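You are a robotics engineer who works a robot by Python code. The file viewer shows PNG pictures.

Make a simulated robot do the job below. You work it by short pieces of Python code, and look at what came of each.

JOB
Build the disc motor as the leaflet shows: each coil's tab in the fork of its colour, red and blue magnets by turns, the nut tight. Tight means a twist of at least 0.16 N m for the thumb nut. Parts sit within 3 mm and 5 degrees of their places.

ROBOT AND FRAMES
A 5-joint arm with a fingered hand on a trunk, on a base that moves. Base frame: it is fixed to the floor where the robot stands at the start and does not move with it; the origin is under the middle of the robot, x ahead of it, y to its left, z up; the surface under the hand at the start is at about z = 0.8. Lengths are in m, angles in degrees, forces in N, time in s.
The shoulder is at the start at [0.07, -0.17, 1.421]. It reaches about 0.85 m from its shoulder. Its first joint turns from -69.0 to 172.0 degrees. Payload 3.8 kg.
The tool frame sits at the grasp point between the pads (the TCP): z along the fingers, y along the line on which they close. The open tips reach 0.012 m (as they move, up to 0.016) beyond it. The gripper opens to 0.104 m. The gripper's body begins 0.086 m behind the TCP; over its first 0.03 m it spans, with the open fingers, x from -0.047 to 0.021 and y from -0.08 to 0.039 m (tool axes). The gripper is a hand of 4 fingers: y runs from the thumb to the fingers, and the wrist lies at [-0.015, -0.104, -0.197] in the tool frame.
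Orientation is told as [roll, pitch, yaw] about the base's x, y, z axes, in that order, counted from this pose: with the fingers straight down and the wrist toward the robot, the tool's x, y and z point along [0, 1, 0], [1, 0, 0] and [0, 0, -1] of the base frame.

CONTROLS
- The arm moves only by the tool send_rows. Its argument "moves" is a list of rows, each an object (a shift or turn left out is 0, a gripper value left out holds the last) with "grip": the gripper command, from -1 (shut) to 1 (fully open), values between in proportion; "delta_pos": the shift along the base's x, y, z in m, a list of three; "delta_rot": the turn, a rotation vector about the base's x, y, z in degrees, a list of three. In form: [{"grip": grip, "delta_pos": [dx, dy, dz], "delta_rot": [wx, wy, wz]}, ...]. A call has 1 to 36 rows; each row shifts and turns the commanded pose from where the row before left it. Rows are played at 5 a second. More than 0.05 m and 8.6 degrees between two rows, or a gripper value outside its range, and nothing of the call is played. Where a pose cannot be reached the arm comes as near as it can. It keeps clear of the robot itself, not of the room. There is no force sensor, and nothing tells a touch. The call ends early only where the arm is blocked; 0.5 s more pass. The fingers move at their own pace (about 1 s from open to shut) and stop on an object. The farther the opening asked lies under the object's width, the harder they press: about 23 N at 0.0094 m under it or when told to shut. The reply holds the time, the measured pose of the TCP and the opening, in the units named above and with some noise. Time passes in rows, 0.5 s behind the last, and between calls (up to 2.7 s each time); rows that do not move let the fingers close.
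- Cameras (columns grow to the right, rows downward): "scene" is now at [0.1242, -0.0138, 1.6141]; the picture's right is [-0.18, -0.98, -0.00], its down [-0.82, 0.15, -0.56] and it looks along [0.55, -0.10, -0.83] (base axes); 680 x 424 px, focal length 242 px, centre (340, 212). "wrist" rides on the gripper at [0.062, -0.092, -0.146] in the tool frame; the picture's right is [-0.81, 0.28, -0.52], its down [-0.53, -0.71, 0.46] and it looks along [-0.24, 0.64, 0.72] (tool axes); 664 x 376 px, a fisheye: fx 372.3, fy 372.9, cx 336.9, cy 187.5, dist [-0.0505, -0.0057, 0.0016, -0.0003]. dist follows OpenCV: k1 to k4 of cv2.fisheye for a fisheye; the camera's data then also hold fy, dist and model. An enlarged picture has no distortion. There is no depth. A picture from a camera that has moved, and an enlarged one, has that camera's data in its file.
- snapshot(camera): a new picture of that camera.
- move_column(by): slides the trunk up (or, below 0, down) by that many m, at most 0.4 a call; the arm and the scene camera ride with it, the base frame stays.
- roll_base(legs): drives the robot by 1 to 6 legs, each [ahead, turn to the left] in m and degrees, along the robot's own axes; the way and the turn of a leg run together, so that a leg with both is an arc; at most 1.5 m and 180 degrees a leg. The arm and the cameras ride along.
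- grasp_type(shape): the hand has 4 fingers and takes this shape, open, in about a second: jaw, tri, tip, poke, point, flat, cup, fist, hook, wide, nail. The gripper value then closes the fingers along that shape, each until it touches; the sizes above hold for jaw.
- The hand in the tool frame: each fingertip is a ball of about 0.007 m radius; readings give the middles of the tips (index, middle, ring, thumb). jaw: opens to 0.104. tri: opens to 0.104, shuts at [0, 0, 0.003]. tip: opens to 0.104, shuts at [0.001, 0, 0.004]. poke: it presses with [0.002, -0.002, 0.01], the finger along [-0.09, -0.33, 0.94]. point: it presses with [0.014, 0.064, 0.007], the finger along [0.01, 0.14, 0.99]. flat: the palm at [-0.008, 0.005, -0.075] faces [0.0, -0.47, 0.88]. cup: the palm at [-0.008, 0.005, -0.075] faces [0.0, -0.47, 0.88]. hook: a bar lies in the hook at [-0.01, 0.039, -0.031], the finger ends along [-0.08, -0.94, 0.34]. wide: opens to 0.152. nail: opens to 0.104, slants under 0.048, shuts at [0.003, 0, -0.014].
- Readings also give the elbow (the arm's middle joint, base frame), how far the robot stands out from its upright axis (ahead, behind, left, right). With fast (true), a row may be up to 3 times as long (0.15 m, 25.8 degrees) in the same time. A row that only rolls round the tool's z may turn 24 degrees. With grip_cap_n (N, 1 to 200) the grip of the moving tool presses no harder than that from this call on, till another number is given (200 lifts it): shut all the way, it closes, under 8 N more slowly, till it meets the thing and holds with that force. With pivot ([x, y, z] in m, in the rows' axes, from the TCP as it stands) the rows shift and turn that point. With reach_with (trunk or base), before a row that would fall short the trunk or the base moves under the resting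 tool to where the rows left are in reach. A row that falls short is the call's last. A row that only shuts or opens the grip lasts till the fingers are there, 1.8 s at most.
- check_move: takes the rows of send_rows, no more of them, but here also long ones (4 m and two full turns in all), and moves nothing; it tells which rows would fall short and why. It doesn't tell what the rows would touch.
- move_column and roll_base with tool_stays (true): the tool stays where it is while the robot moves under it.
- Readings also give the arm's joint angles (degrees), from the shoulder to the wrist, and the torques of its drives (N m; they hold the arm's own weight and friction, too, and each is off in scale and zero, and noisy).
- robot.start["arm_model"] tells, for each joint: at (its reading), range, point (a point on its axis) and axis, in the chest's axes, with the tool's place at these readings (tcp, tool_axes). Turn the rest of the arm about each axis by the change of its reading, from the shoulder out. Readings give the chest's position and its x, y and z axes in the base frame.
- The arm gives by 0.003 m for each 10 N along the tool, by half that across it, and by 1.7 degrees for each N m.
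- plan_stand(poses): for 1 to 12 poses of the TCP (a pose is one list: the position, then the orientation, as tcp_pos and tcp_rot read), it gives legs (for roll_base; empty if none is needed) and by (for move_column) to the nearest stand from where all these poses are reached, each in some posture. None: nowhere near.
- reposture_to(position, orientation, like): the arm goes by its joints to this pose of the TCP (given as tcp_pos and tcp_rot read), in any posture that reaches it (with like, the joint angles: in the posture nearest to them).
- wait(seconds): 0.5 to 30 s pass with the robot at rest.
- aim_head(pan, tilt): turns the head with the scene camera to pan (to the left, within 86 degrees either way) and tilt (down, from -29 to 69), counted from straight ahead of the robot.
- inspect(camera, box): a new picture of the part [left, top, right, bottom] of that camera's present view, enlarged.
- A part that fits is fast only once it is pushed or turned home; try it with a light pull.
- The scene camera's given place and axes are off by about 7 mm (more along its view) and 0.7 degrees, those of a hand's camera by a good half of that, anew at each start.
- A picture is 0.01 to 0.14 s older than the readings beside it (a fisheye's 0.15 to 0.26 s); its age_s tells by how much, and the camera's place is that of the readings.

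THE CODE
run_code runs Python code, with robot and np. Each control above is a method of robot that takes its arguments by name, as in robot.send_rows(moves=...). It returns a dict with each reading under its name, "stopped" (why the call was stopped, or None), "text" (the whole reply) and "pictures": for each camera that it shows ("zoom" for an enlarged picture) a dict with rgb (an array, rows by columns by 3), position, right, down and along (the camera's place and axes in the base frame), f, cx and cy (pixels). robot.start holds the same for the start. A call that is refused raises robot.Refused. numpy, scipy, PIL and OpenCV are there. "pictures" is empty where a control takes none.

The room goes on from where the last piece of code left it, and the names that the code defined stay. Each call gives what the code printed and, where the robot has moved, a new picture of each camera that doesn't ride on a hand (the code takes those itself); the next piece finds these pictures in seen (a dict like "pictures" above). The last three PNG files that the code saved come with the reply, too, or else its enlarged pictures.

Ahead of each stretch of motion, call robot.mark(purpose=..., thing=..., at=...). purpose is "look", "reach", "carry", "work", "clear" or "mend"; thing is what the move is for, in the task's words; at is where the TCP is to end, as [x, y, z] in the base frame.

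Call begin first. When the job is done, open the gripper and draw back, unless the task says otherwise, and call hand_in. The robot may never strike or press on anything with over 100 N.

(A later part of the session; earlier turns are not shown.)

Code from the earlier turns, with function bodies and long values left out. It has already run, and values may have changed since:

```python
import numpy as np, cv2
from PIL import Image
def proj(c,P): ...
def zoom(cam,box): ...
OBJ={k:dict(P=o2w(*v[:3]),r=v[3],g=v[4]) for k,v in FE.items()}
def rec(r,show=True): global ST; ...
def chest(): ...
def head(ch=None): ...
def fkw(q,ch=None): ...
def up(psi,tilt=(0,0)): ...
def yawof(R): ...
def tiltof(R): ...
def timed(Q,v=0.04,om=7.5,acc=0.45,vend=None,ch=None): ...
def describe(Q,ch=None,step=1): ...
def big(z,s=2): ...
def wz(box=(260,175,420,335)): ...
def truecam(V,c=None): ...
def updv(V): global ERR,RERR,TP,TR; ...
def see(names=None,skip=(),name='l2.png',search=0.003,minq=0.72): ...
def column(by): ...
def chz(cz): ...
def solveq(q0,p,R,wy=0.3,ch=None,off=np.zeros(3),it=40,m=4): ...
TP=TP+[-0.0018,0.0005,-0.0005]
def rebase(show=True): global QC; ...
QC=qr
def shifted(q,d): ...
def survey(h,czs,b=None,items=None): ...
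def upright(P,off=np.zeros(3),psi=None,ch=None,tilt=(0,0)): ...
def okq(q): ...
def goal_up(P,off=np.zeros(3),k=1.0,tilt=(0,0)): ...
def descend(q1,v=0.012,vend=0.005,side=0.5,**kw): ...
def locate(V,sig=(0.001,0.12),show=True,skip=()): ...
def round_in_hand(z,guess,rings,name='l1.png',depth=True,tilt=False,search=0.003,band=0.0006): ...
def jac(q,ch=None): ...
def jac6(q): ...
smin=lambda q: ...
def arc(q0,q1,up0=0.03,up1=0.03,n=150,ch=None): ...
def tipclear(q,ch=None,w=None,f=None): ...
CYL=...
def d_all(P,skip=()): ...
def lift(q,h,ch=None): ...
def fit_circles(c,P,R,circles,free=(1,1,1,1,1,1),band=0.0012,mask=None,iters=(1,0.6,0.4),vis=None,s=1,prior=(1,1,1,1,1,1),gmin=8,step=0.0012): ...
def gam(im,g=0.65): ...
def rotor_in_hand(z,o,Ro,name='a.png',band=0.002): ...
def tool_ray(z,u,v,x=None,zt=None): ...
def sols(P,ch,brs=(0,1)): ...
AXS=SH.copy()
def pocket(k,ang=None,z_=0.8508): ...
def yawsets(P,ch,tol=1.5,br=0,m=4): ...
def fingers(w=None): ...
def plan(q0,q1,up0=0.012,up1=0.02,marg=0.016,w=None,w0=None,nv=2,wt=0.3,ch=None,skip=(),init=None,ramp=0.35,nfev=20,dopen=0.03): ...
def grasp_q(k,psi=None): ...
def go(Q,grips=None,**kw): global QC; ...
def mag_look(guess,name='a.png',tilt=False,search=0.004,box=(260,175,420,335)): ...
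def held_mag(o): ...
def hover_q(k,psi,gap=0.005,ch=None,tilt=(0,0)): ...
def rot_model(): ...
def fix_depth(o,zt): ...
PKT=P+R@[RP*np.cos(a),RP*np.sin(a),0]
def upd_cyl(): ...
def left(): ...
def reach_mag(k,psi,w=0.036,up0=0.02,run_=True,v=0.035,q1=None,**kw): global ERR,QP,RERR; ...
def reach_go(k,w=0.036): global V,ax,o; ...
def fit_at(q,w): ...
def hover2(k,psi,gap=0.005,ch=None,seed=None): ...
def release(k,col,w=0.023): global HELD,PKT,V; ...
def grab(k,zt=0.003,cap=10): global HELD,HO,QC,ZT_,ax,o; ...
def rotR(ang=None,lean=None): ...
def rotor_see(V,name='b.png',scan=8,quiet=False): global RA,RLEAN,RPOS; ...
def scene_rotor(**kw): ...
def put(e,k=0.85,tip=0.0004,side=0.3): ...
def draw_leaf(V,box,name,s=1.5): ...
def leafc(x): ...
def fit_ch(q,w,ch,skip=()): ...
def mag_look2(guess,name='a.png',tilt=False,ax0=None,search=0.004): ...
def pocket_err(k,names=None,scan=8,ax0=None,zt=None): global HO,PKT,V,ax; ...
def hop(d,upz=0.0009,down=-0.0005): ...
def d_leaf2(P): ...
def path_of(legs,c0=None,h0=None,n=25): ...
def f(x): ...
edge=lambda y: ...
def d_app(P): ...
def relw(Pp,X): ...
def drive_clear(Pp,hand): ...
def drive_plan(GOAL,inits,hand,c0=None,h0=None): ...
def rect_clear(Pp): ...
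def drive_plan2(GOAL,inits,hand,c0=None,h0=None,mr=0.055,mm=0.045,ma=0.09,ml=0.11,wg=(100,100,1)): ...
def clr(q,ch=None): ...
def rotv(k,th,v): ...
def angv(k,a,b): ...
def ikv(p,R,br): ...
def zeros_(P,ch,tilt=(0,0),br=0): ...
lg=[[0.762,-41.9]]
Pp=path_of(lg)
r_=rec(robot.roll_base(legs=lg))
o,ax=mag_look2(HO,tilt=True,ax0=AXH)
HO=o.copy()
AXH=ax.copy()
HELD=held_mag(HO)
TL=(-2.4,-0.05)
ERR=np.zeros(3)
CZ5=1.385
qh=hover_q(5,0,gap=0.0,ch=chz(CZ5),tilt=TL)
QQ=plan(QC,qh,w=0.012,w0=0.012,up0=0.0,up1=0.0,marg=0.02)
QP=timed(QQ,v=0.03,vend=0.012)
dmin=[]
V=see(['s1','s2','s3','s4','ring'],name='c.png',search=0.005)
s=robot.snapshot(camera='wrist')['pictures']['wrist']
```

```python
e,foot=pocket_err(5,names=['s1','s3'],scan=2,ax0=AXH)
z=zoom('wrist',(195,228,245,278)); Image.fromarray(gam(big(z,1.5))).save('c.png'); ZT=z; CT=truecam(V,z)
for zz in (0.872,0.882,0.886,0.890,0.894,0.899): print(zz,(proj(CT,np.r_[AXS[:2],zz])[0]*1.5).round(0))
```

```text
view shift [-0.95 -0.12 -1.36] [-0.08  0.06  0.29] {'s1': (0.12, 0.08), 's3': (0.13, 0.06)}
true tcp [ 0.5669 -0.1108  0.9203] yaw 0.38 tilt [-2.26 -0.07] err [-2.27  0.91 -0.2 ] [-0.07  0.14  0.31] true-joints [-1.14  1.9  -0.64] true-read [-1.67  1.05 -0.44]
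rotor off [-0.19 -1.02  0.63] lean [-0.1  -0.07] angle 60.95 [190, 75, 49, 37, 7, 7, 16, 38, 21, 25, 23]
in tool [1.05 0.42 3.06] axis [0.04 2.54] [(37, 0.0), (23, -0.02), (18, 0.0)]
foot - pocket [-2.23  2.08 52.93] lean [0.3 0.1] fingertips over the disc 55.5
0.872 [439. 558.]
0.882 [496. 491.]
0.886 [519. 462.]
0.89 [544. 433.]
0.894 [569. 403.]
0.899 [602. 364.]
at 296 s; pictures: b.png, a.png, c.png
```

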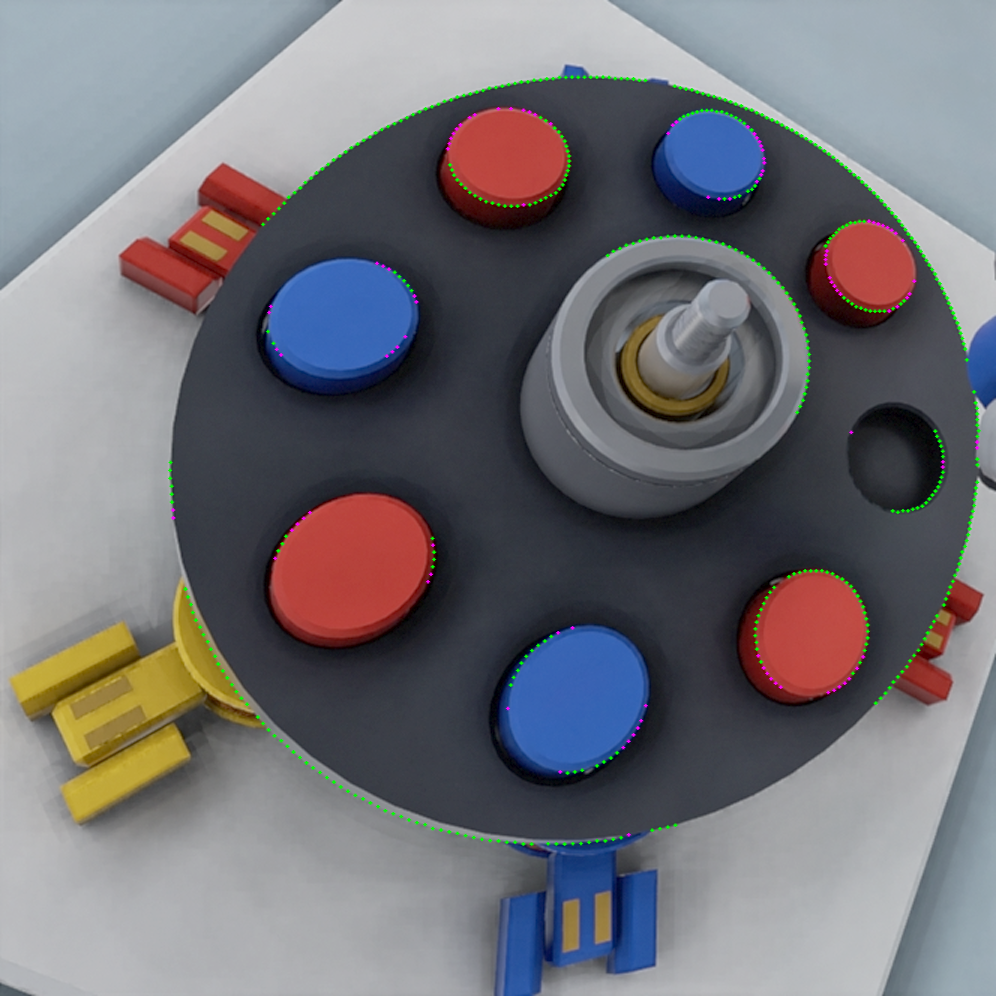

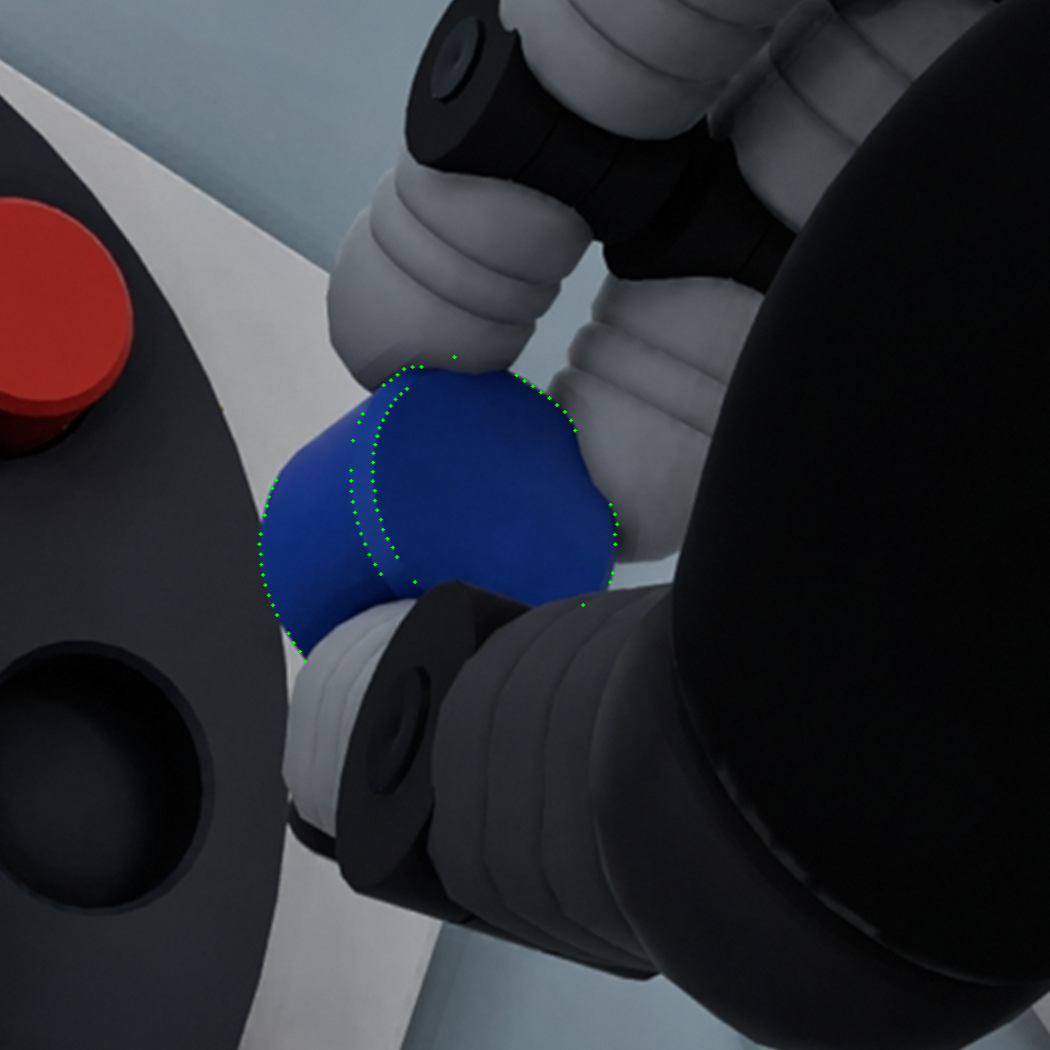

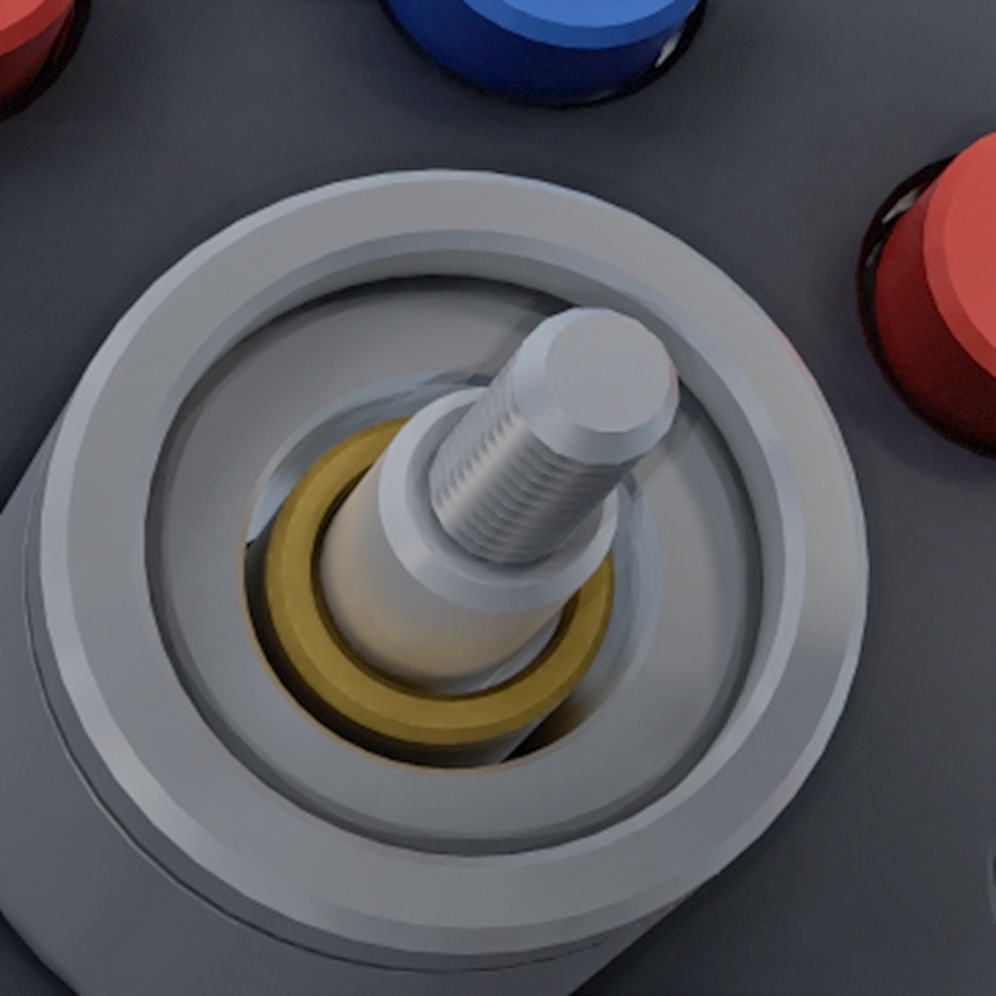

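```python
p,R=fkw(QC); q=QC
for _ in range(3): q,r_=solveq(q,p+[-0.9*e[0],-0.9*e[1],-0.004],up(yawof(fkw(q)[1]),tiltof(R)),0.05)
print(r_.round(2),yawof(fkw(q)[1])); descend(q,v=0.004,vend=0.003,side=0.6)
column(-0.044); rebase()
e,foot=pocket_err(5,names=['s1','s2','s3'],scan=2,ax0=AXH)
```

```text
[-0.    0.   -0.   -0.   -0.    0.01] -1.0683522497939908
t 296.9 stop None tcp [0.5724, -0.1146, 0.9161] [-0.2, -2.3, -0.9] w 0.0118 q [-43.6, 52.9, 0.0, 109.9, 0.0, -70.9, 114.1] chest [0.0421, -0.2138, 1.4384] base [0.0399, -0.2143, 76.7]
q-qc [-0.12 -0.01  0.01  0.07 -0.12]
rebase by [0.14 0.26 0.02] cmd-joints [0.64 1.19 0.43]
t 298.0 stop None tcp [0.5722, -0.1147, 0.8726] [-0.2, -2.3, -0.9] w 0.0118 q [-43.7, 53.0, 0.0, 110.0, 0.0, -70.9, 114.2] chest [0.0416, -0.2129, 1.3938] base [0.0399, -0.2143, 76.7]
q-qc [-0.31  0.12  0.14  0.1   0.24]
rebase by [ 0.64 -1.47  0.51] cmd-joints [ 1.4  -0.27  0.54]
view shift [ 0.3  -1.01 -1.87] [-0.07  0.08 -0.08] {'s1': (0.06, 0.08), 's3': (0.04, 0.08)}
true tcp [ 0.5708 -0.113   0.8712] yaw -0.94 tilt [-2.36 -0.11] err [-0.7   0.86 -1.34] [-0.02  0.12 -0.07] true-joints [ 0.69  0.59 -0.79] true-read [-1.4   1.72 -1.44]
rotor off [-0.05 -0.98  0.6 ] lean [-0.24  0.  ] angle 61.28 [150, 72, 49, 30, 16, 11, 23, 30, 8, 31, 33]
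in tool [1.18 0.24 2.78] axis [-0.33  2.44] [(39, -0.01), (21, 0.02), (18, 0.0)]
foot - pocket [ 1.1  -0.07  4.03] lean [ 0.1 -0.2] fingertips over the disc 6.3
at 298 s; pictures: scene, b.png, a.png
```

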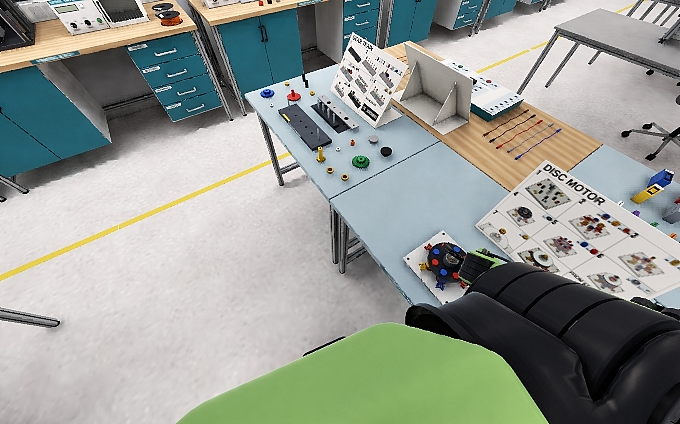

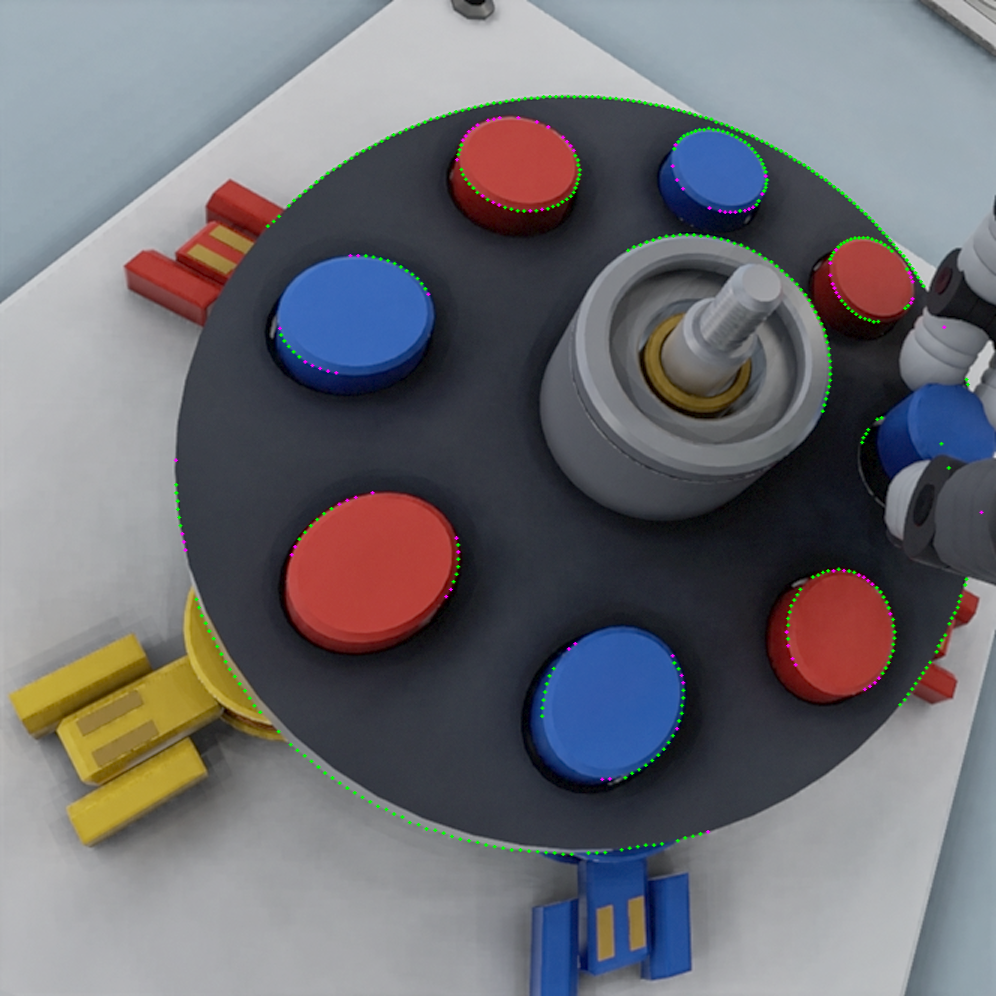

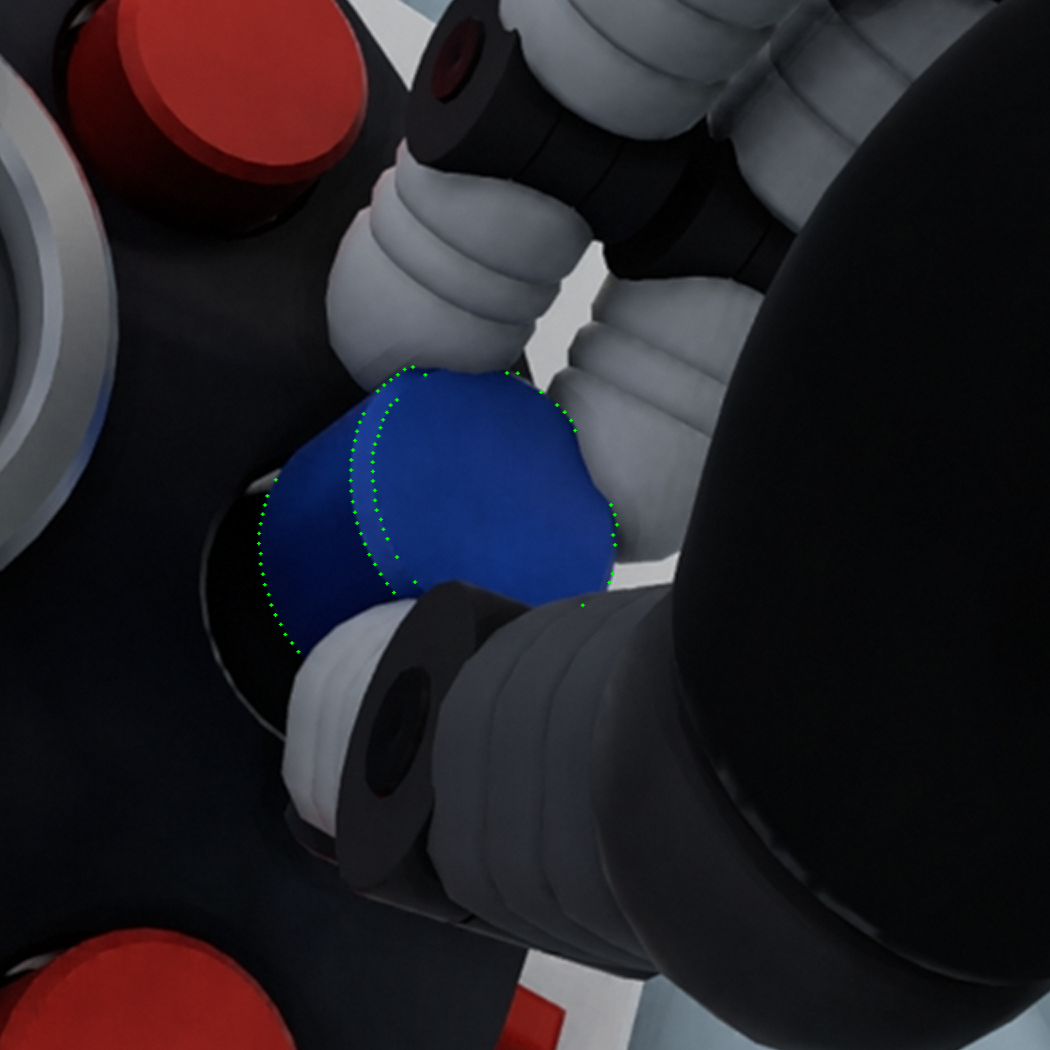

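```python
put(e+[0.0002,-0.0001,0],k=0.7,tip=0.0007)
e,foot=pocket_err(5,names=['s1','s2','s3'],scan=2,ax0=ax,zt=0.0032)
```

```text
shift [-0.91  0.12 -5.6 ] [-0.    0.   -0.   -0.   -0.    0.02]
t 299.1 stop None tcp [0.5702, -0.1134, 0.8661] [-0.1, -2.4, -4.2] w 0.0118 q [-41.4, 50.5, 0.0, 108.7, 0.0, -72.9, 113.8] chest [0.0418, -0.2128, 1.3939] base [0.0399, -0.2143, 76.7]
q-qc [ 0.13 -0.33 -0.11 -0.02 -0.16]
rebase by [-0.04 -0.12 -0.04] cmd-joints [1.16 0.27 1.29]
[0.84, 7.15, -0.67, 2.44, 0.09, -0.36, -0.02]
view shift [-0.15  1.16  0.14] [0.06 0.   0.05] {'s1': (0.03, 0.07)}
true tcp [ 0.57   -0.1116  0.8664] yaw -4.10 tilt [-2.34  0.03] err [-0.62  2.15 -0.5 ] [0.1  0.14 0.06] true-joints [0.54 2.41 0.79] true-read [-0.15  1.8   0.27]
rotor off [-0.25 -0.35  0.1 ] lean [-0.14 -0.08] angle 60.79 [156, 62, 49, 37, 8, 11, 20, 30, 3, 31, 26]
in tool [1.22 0.19 2.64] axis [-0.31  2.42] [(41, -0.01), (20, -0.01), (19, 0.01)]
foot - pocket [ 1.3   0.7  -0.62] lean [ 0.1 -0.3] fingertips over the disc 1.8
at 299 s; pictures: scene, b.png, a.png
```

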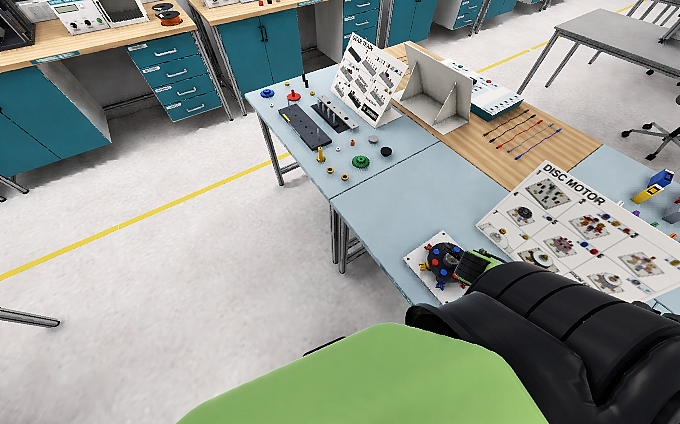

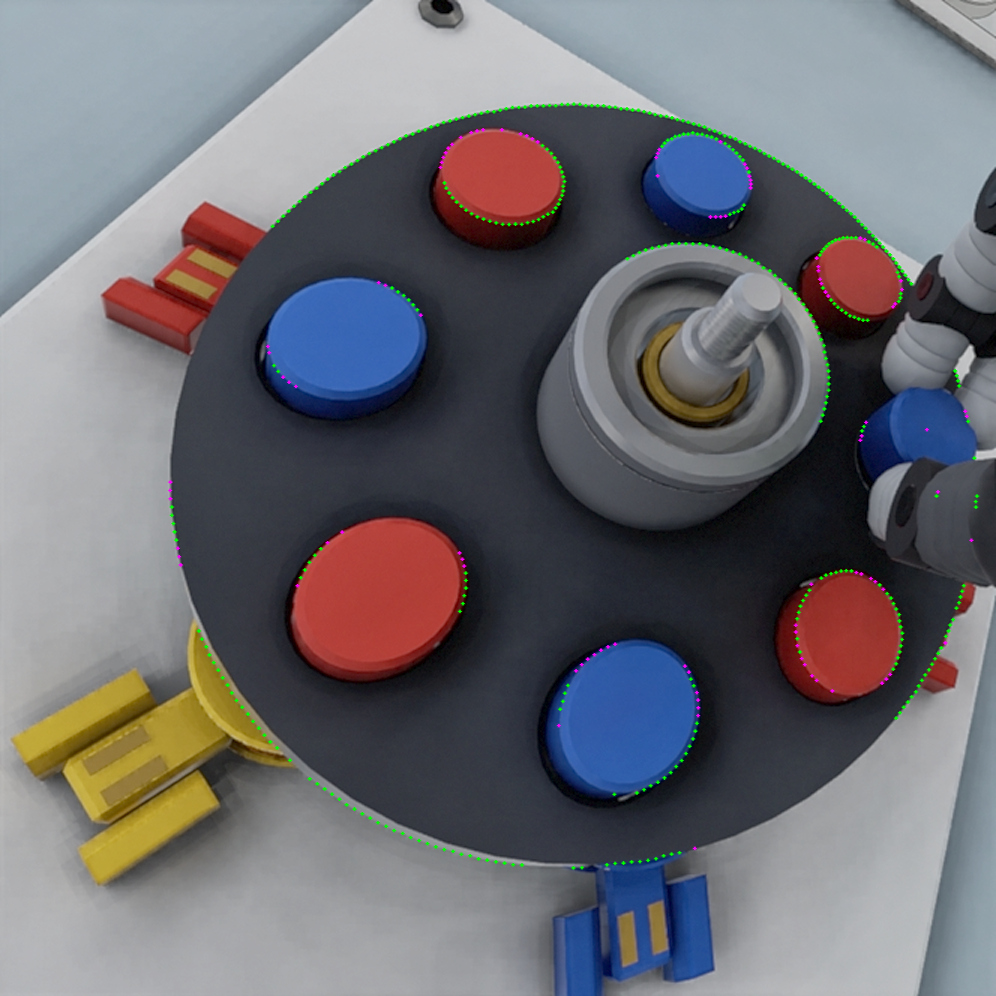

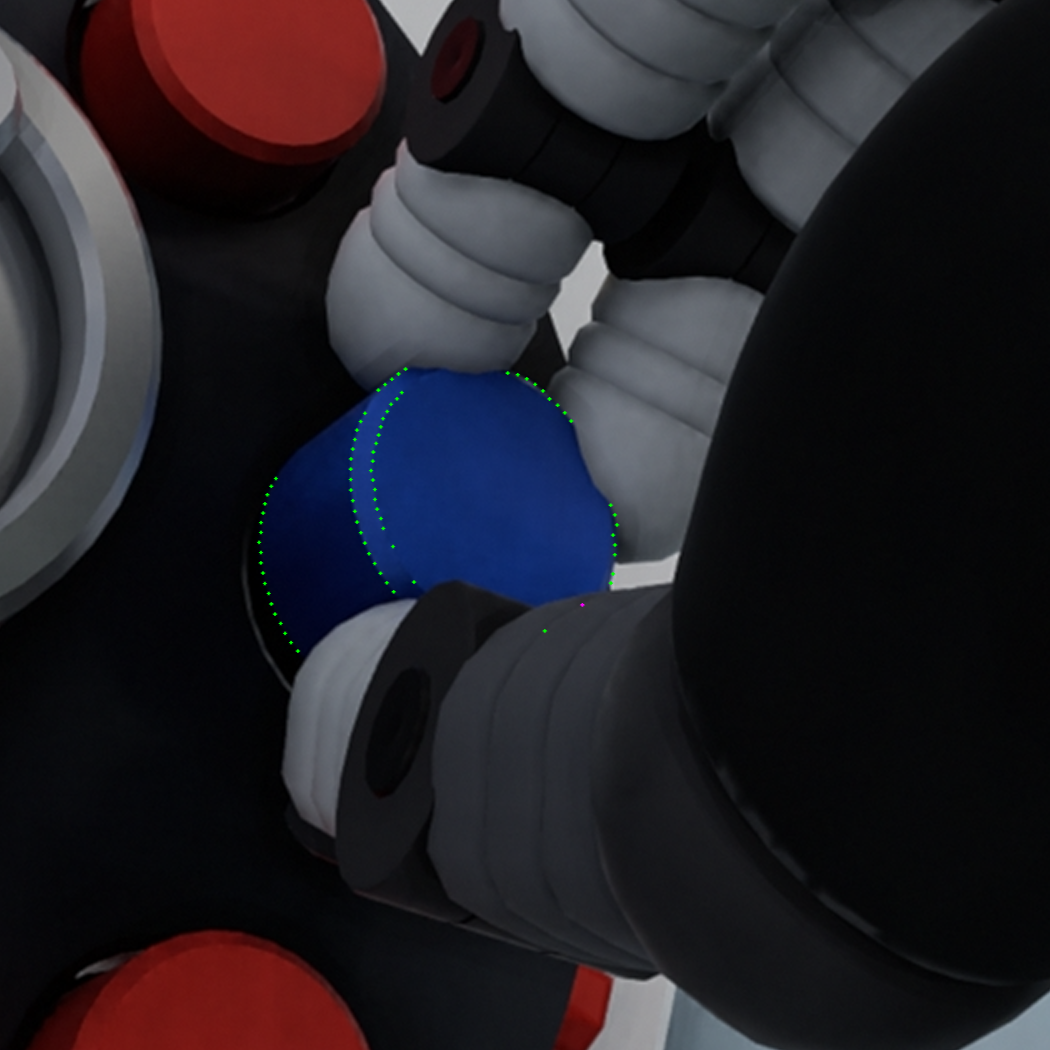

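```python
z=wz(); c=truecam(V,z); vis=gam(gam(big(z)))
t=np.linspace(0,2*np.pi,90)
for r__,col in ((0.0105,(0,255,0)),(0.0113,(255,255,0))):
    for u,v in proj(c,PKT+r__*np.stack([np.cos(t),np.sin(t),0*t],1)-[0,0,0.0113-r__])*2: cv2.circle(vis,(int(u),int(v)),1,col,-1)
Image.fromarray(vis[450:950,280:780]).resize((1000,1000),Image.BICUBIC).save('a.png')
```

```text
at 299 s; pictures: a.png
```

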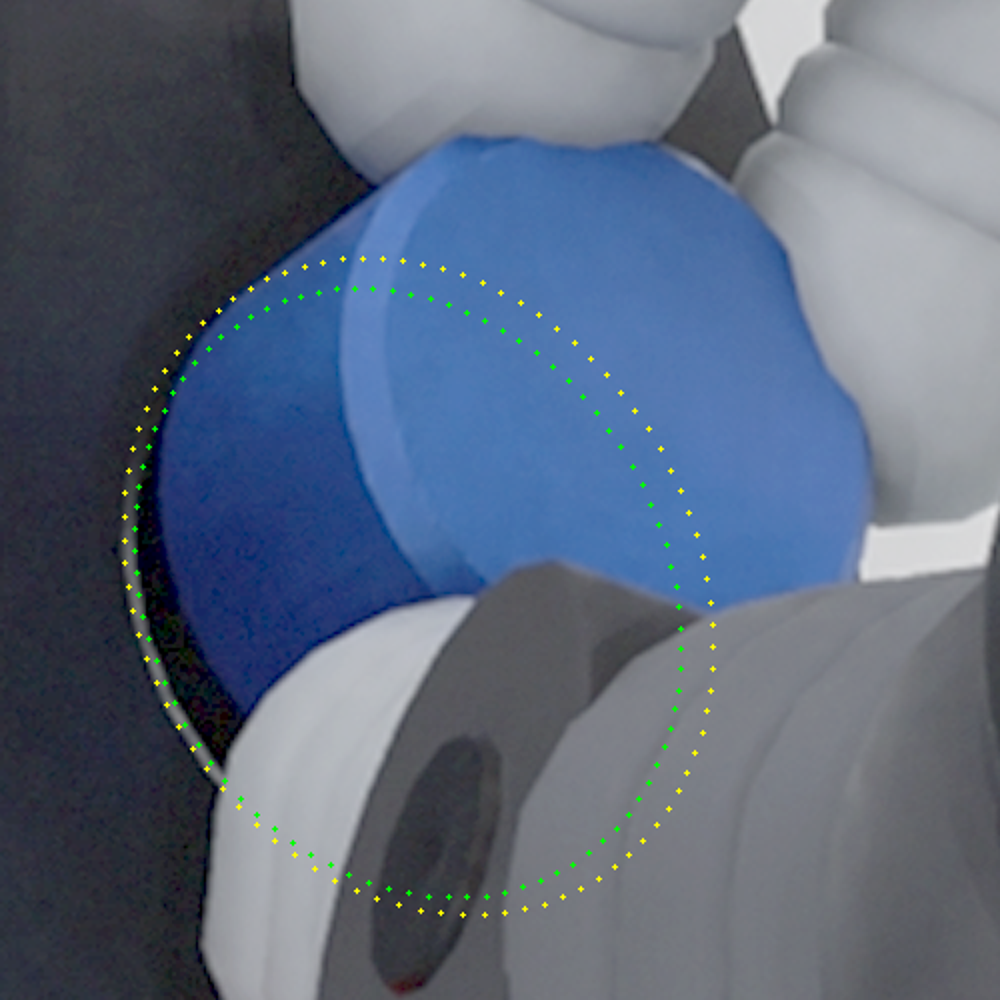

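```python
p,R=fkw(QC); q,r_=solveq(QC,p+[-0.0009,-0.0005,-0.0008],R); go(np.array([QC,q]))
e,foot=pocket_err(5,names=['s1','s2','s3'],scan=2,ax0=ax,zt=0.0032)
```

```text
t 299.7 stop None tcp [0.5692, -0.1141, 0.8662] [-0.1, -2.3, -4.2] w 0.0119 q [-41.3, 50.3, 0.0, 108.7, 0.0, -72.9, 113.6] chest [0.0416, -0.2129, 1.3939] base [0.0399, -0.2143, 76.7]
q-qc [ 0.14 -0.27 -0.07  0.15 -0.4 ]
rebase by [0.18 0.06 0.  ] cmd-joints [ 1.47 -0.47  1.11]
view shift [-0.32  0.51 -0.21] [0.02 0.02 0.03] {'s1': (0.01, 0.08)}
true tcp [ 0.5688 -0.1133  0.8656] yaw -4.24 tilt [-2.24 -0.09] err [-1.    0.99 -0.57] [-0.03  0.13 -0.11] true-joints [0.48 0.52 0.53] true-read [-0.36  0.84 -0.61]
rotor off [-0.45 -1.26  0.99] lean [-0.31 -0.51] angle 60.87 [151, 57, 49, 34, 15, 11, 24, 27, 3, 28, 28]
in tool [1.18 0.47 2.88] axis [-0.43  2.42] [(40, -0.01), (21, -0.01), (19, 0.01)]
foot - pocket [ 0.12 -0.02 -1.51] lean [ 0.2 -0.4] fingertips over the disc 1.0
at 300 s; pictures: scene, b.png, a.png
```

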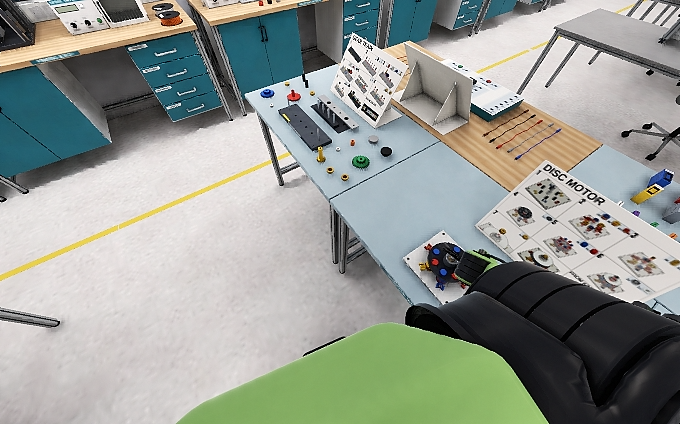

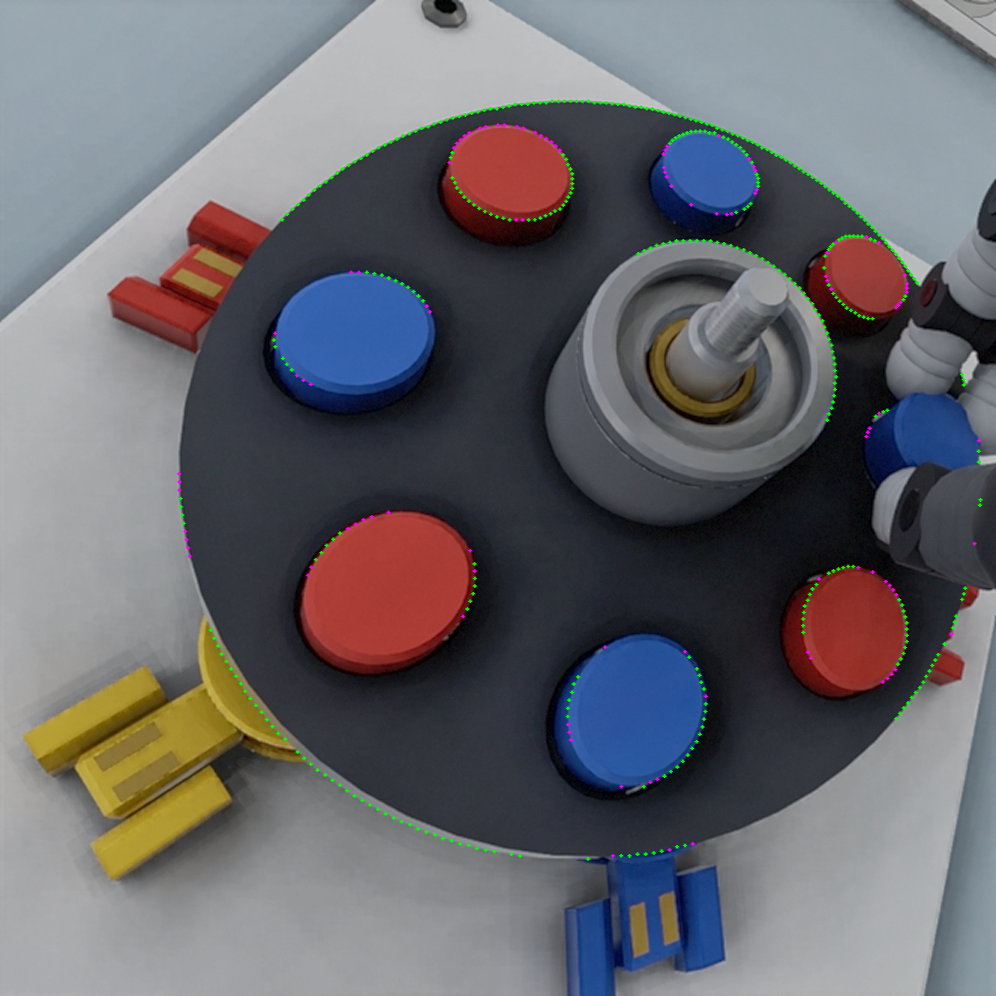

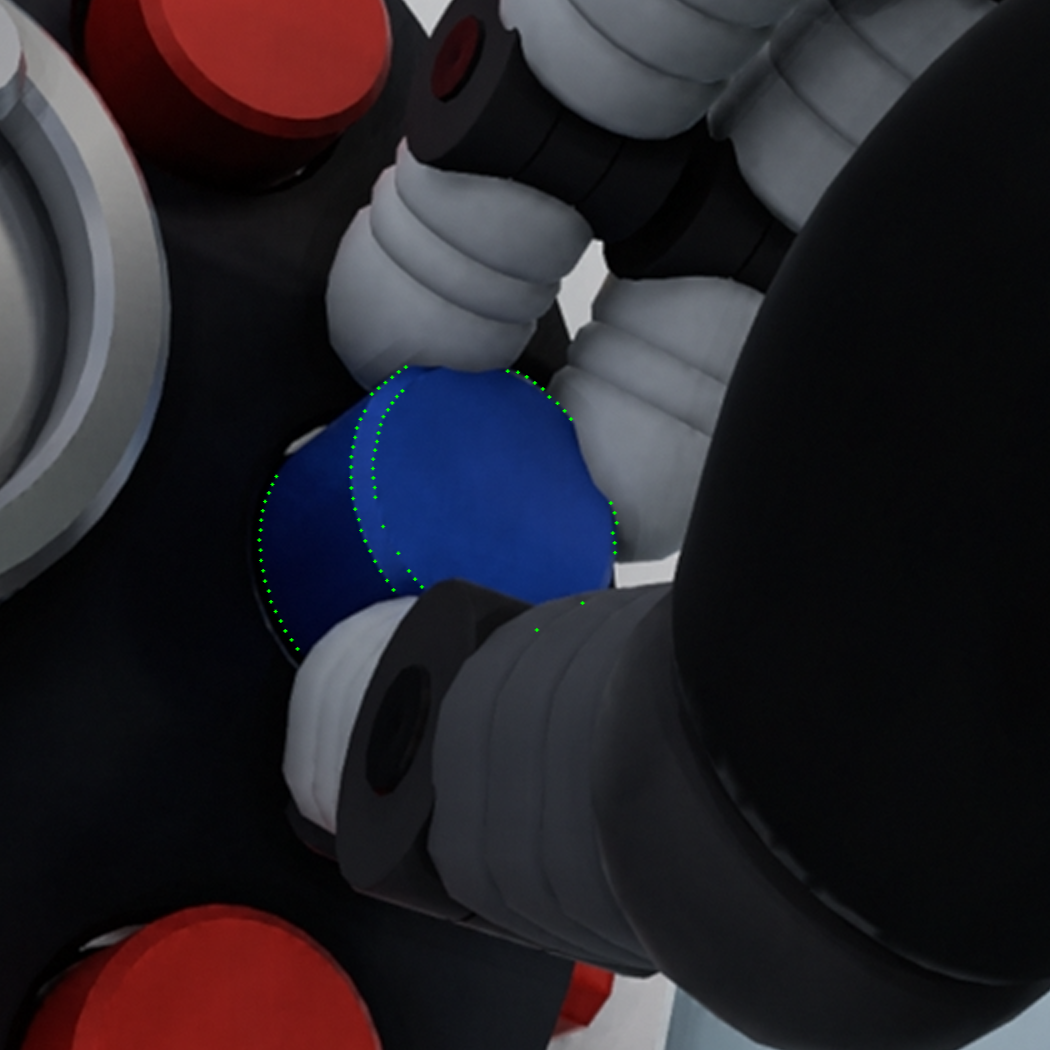

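```python
release(5,'blue',w=0.021)
```

```text
t 300.9 stop None tcp [0.5695, -0.1142, 0.8661] [-0.1, -2.3, -4.2] w 0.0216 q [-41.3, 50.3, 0.0, 108.6, 0.0, -72.9, 113.6] chest [0.0418, -0.2129, 1.3938] base [0.0399, -0.2143, 76.7]
view shift [-0.44  0.51 -0.32] [0.02 0.03 0.03] {'s1': (0.02, 0.08)}
true tcp [ 0.5689 -0.1133  0.8654] yaw -4.23 tilt [-2.23 -0.1 ] err [-1.07  1.04 -0.63] [-0.03  0.13 -0.1 ] true-joints [-0.06  1.14  0.72] true-read [-0.59  0.95 -0.73]
rotor off [-0.23 -1.14  0.75] lean [-0.31 -0.31] angle 58.73 [160, 61, 49, 36, 13, 15, 27, 24, 42, 29, 30]
0.007 [0.09 0.03 7.  ] 9.96 0.78
0.009 [-1.12  0.94  9.  ] 9.82 0.79
at 301 s; pictures: scene, b.png, a.png
```

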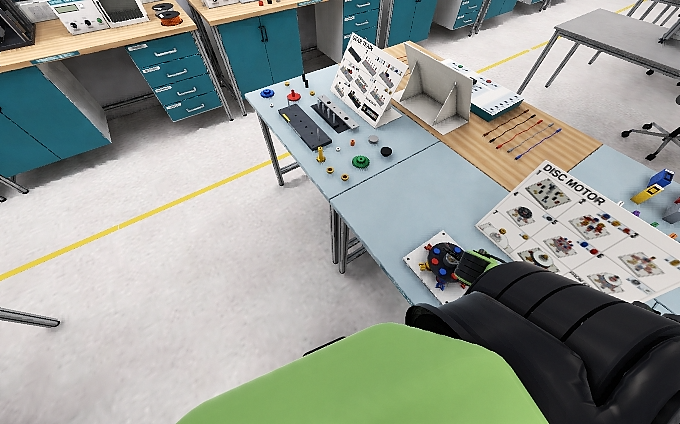

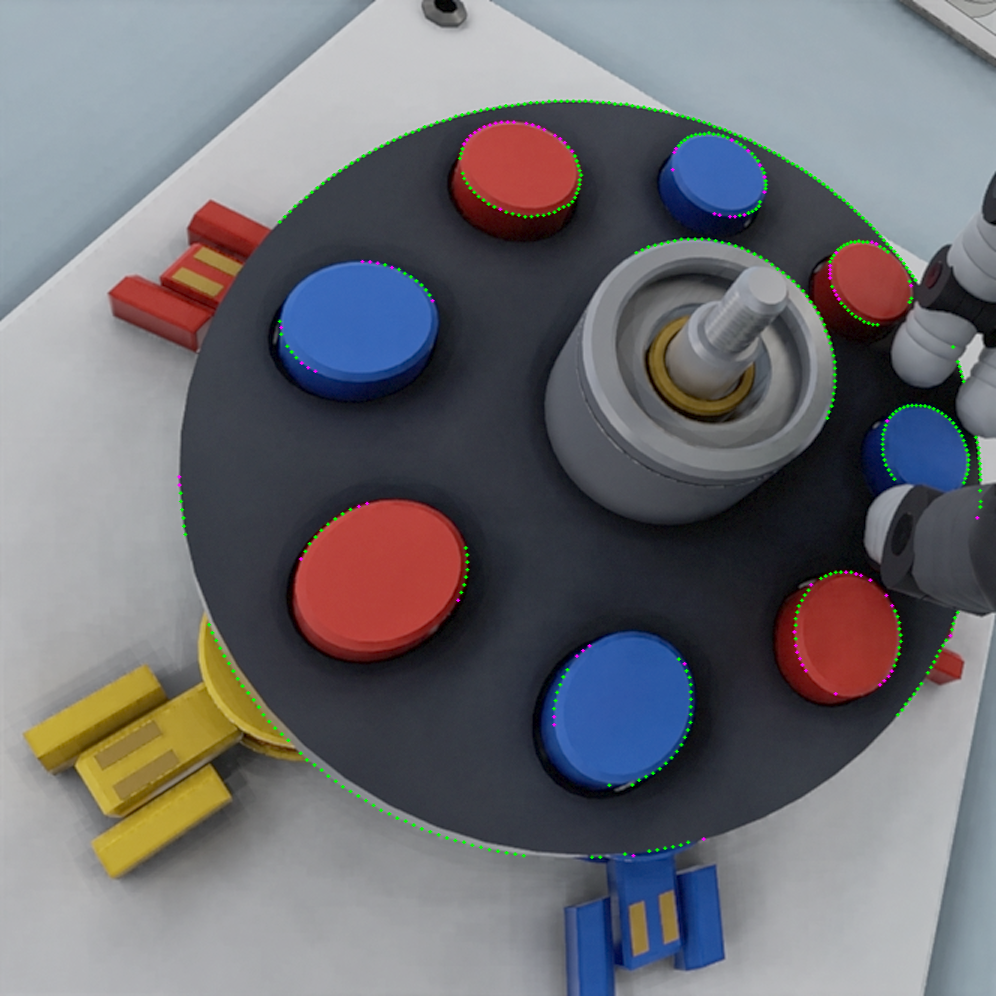

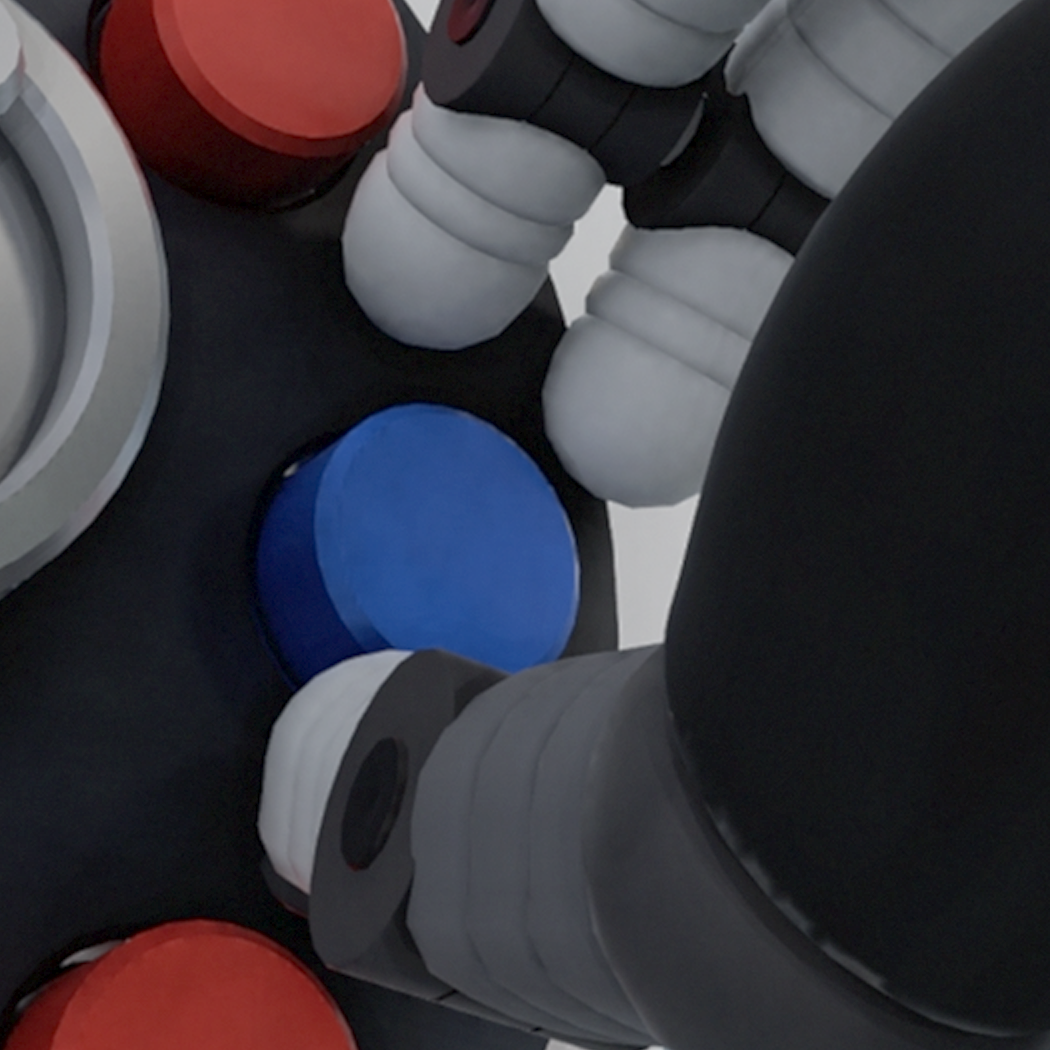

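```python
print(OBJ['ring'],CYL['ring'],CYL['cover'],CYL['hub'],CYL['shaft']); CYL['k5']
ERR=np.array([-0.001,0.001,-0.0006]); RERR=np.eye(3)
PC=np.r_[OBJ['ring']['P'][:2],0.8170]; q1=upright(PC-ERR,np.array([0,-0.0006,0]),psi=-6); print(q1.round(0),yawof(fkw(q1)[1]),smin(q1),okq(q1),clr(q1))
QQ=plan(QC,q1,w=0.072,w0=0.021,up0=0.022,up1=0.025,dopen=0.03,marg=0.014); QP=timed(QQ,v=0.035,vend=0.01); describe(QP)
for cz in (1.394,1.41,1.42):
    print(cz,zeros_(np.r_[AXS[:2],0.922],chz(cz)))
```

```text
{'P': array([ 0.64755017, -0.25796726,  0.8151442 ]), 'r': np.float64(0.021414449412269138), 'g': 'ring'} [0.6476, -0.258, 0.027, 0.816] [0.6476, -0.258, 0.064, 0.803] [np.float64(0.556), np.float64(-0.0627), 0.021, 0.8765] [np.float64(0.5561911240266264), np.float64(-0.06303999191707393), 0.006, 0.9]
[-55.  56.  84. -40. 128.] -6.278467769996961 0.317261890916895 True {'leaf': (0.111, 16), 'app': (0.479, 7), 'leaf2': (0.693, 18)}
costs [np.float64(0.058), np.float64(0.058), np.float64(0.058)]
clear mm [ 1  7  9 11 14 25 31 28 25 21 16 13 12  7] min inner 8.8 max tilt 3.0 body [0.113 0.077 0.038]
0 [ 0.57  -0.114  0.866] yaw -4.1 [-2.4 -0.1] [-42.  51. 109. -73. 114.]
1 [ 0.571 -0.116  0.875] yaw -2.9 [-2.9  0.1] [-44.  53. 111. -73. 116.]
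2 [ 0.579 -0.137  0.873] yaw -1.1 [-2.5  0. ] [-49.  57. 110. -67. 121.]
3 [ 0.594 -0.165  0.86 ] yaw -1.1 [-1.7 -0.2] [-53.  59. 105. -61. 124.]
4 [ 0.612 -0.193  0.851] yaw -2.1 [-1.3 -0.5] [-56.  60. 100. -55. 127.]
5 [ 0.627 -0.219  0.845] yaw -3.5 [-0.9 -0.4] [-58.  61.  96. -50. 131.]
6 [ 0.637 -0.238  0.84 ] yaw -4.6 [-0.4 -0.3] [-60.  62.  92. -46. 133.]
7 [ 0.644 -0.251  0.835] yaw -5.5 [-0.1 -0.1] [-59.  61.  89. -43. 133.]
8 [ 0.648 -0.257  0.827] yaw -6.0 [-0. -0.] [-58.  59.  87. -41. 131.]
9 [ 0.649 -0.259  0.82 ] yaw -6.2 [-0.  0.] [-56.  57.  85. -40. 129.]
10 [ 0.649 -0.259  0.818] yaw -6.3 [-0.  0.] [-55.  56.  84. -40. 128.]
1.394 [(27, array([-57.,  77., 118., -57., 119.]))]
1.41 [(29, array([-52.,  68., 115., -54., 108.])), (115, array([-61.,  85.,  89.,  22.,  53.]))]
1.42 [(29, array([-49.,  64., 113., -54., 103.])), (105, array([-59.,  80.,  91.,  15.,  58.]))]
at 301 s; pictures: scene
```

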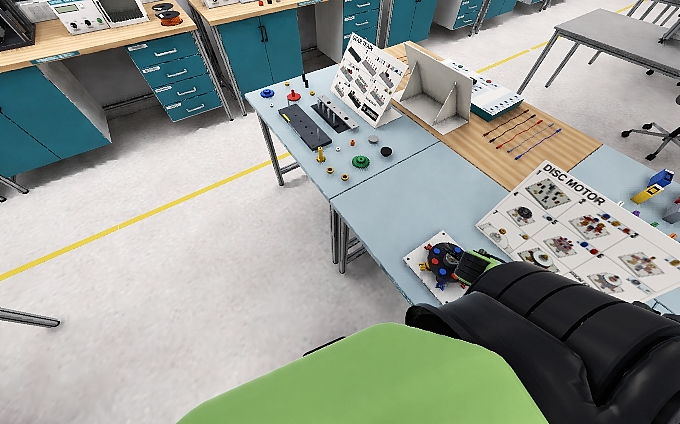

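```python
column(0.021); rebase()
q1=upright(PC-ERR,np.array([0,-0.0006,0]),psi=-6); print(q1.round(0),yawof(fkw(q1)[1]),smin(q1),okq(q1),clr(q1))
QQ=plan(QC,q1,w=0.072,w0=0.021,up0=0.0,up1=0.028,dopen=0.03,marg=0.016); QP=timed(QQ,v=0.035,vend=0.009); describe(QP)
for q in QP:
    p,R=fkw(q); H=np.array(fingers(0.072 if np.linalg.norm(p-fkw(QP[0])[0])>0.03 else 0.021)); print(round((d_all(p+ERR+H[:,:3]@R.T)-H[:,3]).min()*1e3),end=' ')
```

```text
t 301.9 stop None tcp [0.57, -0.1141, 0.8862] [-0.1, -2.3, -4.2] w 0.0224 q [-41.4, 50.5, 0.0, 108.8, 0.0, -73.0, 113.8] chest [0.0429, -0.2126, 1.4146] base [0.0399, -0.2143, 76.7]
q-qc [ 0.14 -0.18  0.05 -0.18 -0.18]
rebase by [-0.99 -0.59 -0.38] cmd-joints [-0.2  -0.96 -0.19]
[-50.  52.  80. -39. 122.] -7.755204297421025 0.3453682640044625 True {'leaf': (0.111, 16), 'app': (0.478, 7), 'leaf2': (0.693, 18)}
costs [np.float64(0.051), np.float64(0.051), np.float64(0.051)]
clear mm [17 17 16 18 21 27 36 36 30 23 18 14 12  8] min inner 12.9 max tilt 2.2 body [0.113 0.077 0.053]
0 [ 0.57  -0.115  0.886] yaw -4.2 [-2.2 -0.1] [-42.  51. 109. -73. 114.]
1 [ 0.572 -0.122  0.885] yaw -3.6 [-2.2 -0.3] [-43.  52. 109. -71. 115.]
2 [ 0.578 -0.142  0.88 ] yaw -2.6 [-1.8 -0.6] [-47.  54. 107. -67. 118.]
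3 [ 0.591 -0.168  0.869] yaw -2.4 [-1.2 -0.7] [-51.  56. 103. -61. 121.]
4 [ 0.608 -0.193  0.857] yaw -3.6 [-0.8 -0.5] [-52.  56.  98. -55. 123.]
5 [ 0.623 -0.216  0.848] yaw -4.9 [-0.5 -0.2] [-53.  56.  93. -50. 125.]
6 [ 0.633 -0.235  0.844] yaw -5.8 [-0.3 -0.1] [-54.  56.  90. -46. 127.]
7 [ 0.641 -0.247  0.839] yaw -6.4 [-0.1  0. ] [-54.  56.  87. -43. 127.]
8 [ 0.646 -0.255  0.832] yaw -7.0 [-0.1  0. ] [-53.  55.  84. -41. 126.]
9 [ 0.649 -0.258  0.825] yaw -7.4 [-0.1  0. ] [-51.  53.  82. -40. 124.]
10 [ 0.649 -0.259  0.82 ] yaw -7.7 [-0.  0.] [-50.  52.  80. -40. 123.]
11 [ 0.649 -0.259  0.818] yaw -7.8 [-0.  0.] [-50.  52.  80. -39. 122.]
17 16 19 30 33 22 16 12 11 10 5 3
at 302 s; pictures: scene
```

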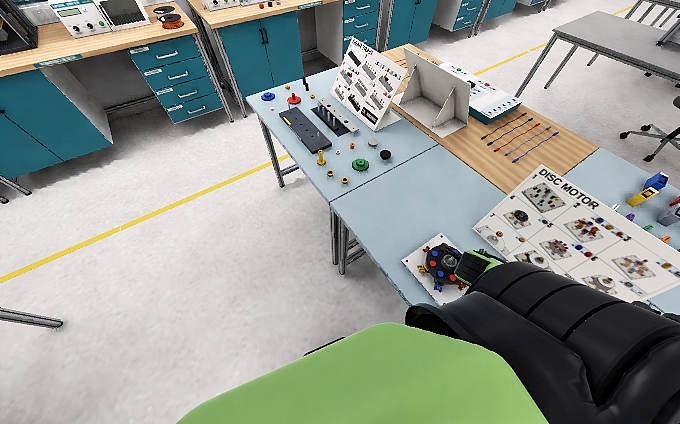

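```python
robot.mark(purpose='reach',thing='cover',at=PC.tolist()); go(QP,[(0.02,0.072)])
V=see(['s1','s2','s3','s4'],name=None)
z=zoom('wrist',(200,120,456,376)); Image.fromarray(gam(big(z,1.6))).save('a.png'); print(ST['fingertips']); print('map says',(TR.T@(OBJ['ring']['P']-TP)*1e3).round(2))
```

```text
t 304.6 stop None tcp [0.6492, -0.2597, 0.8165] [0.2, 0.1, -7.9] w 0.0705 q [-49.6, 51.6, 0.0, 79.5, 0.0, -39.2, 122.6] chest [0.0426, -0.2127, 1.4146] base [0.0399, -0.2143, 76.7]
q-qc [-0.01 -0.05 -0.1   0.25  0.2 ]
rebase by [ 0.26  0.15 -0.12] cmd-joints [0.56 0.23 0.29]
view shift [ 0.3  -0.66 -0.17] [-0.03 -0.01 -0.01] {'s2': (0.02, 0.11)}
true tcp [ 0.6483 -0.2588  0.8177] yaw -7.84 tilt [0.08 0.31] err [-1.01  0.13  0.  ] [0.07 0.02 0.02] true-joints [-0.45  0.36  0.29] true-read [-0.92  0.87  1.17]
[[0.009, 0.0426, 0.0031], [-0.0076, 0.0426, 0.0039], [-0.0253, -0.0068, -0.0551], [-0.0002, -0.0439, 0.0028]]
map says [ 0.74 -0.84  2.53]
at 305 s; pictures: scene, a.png
```

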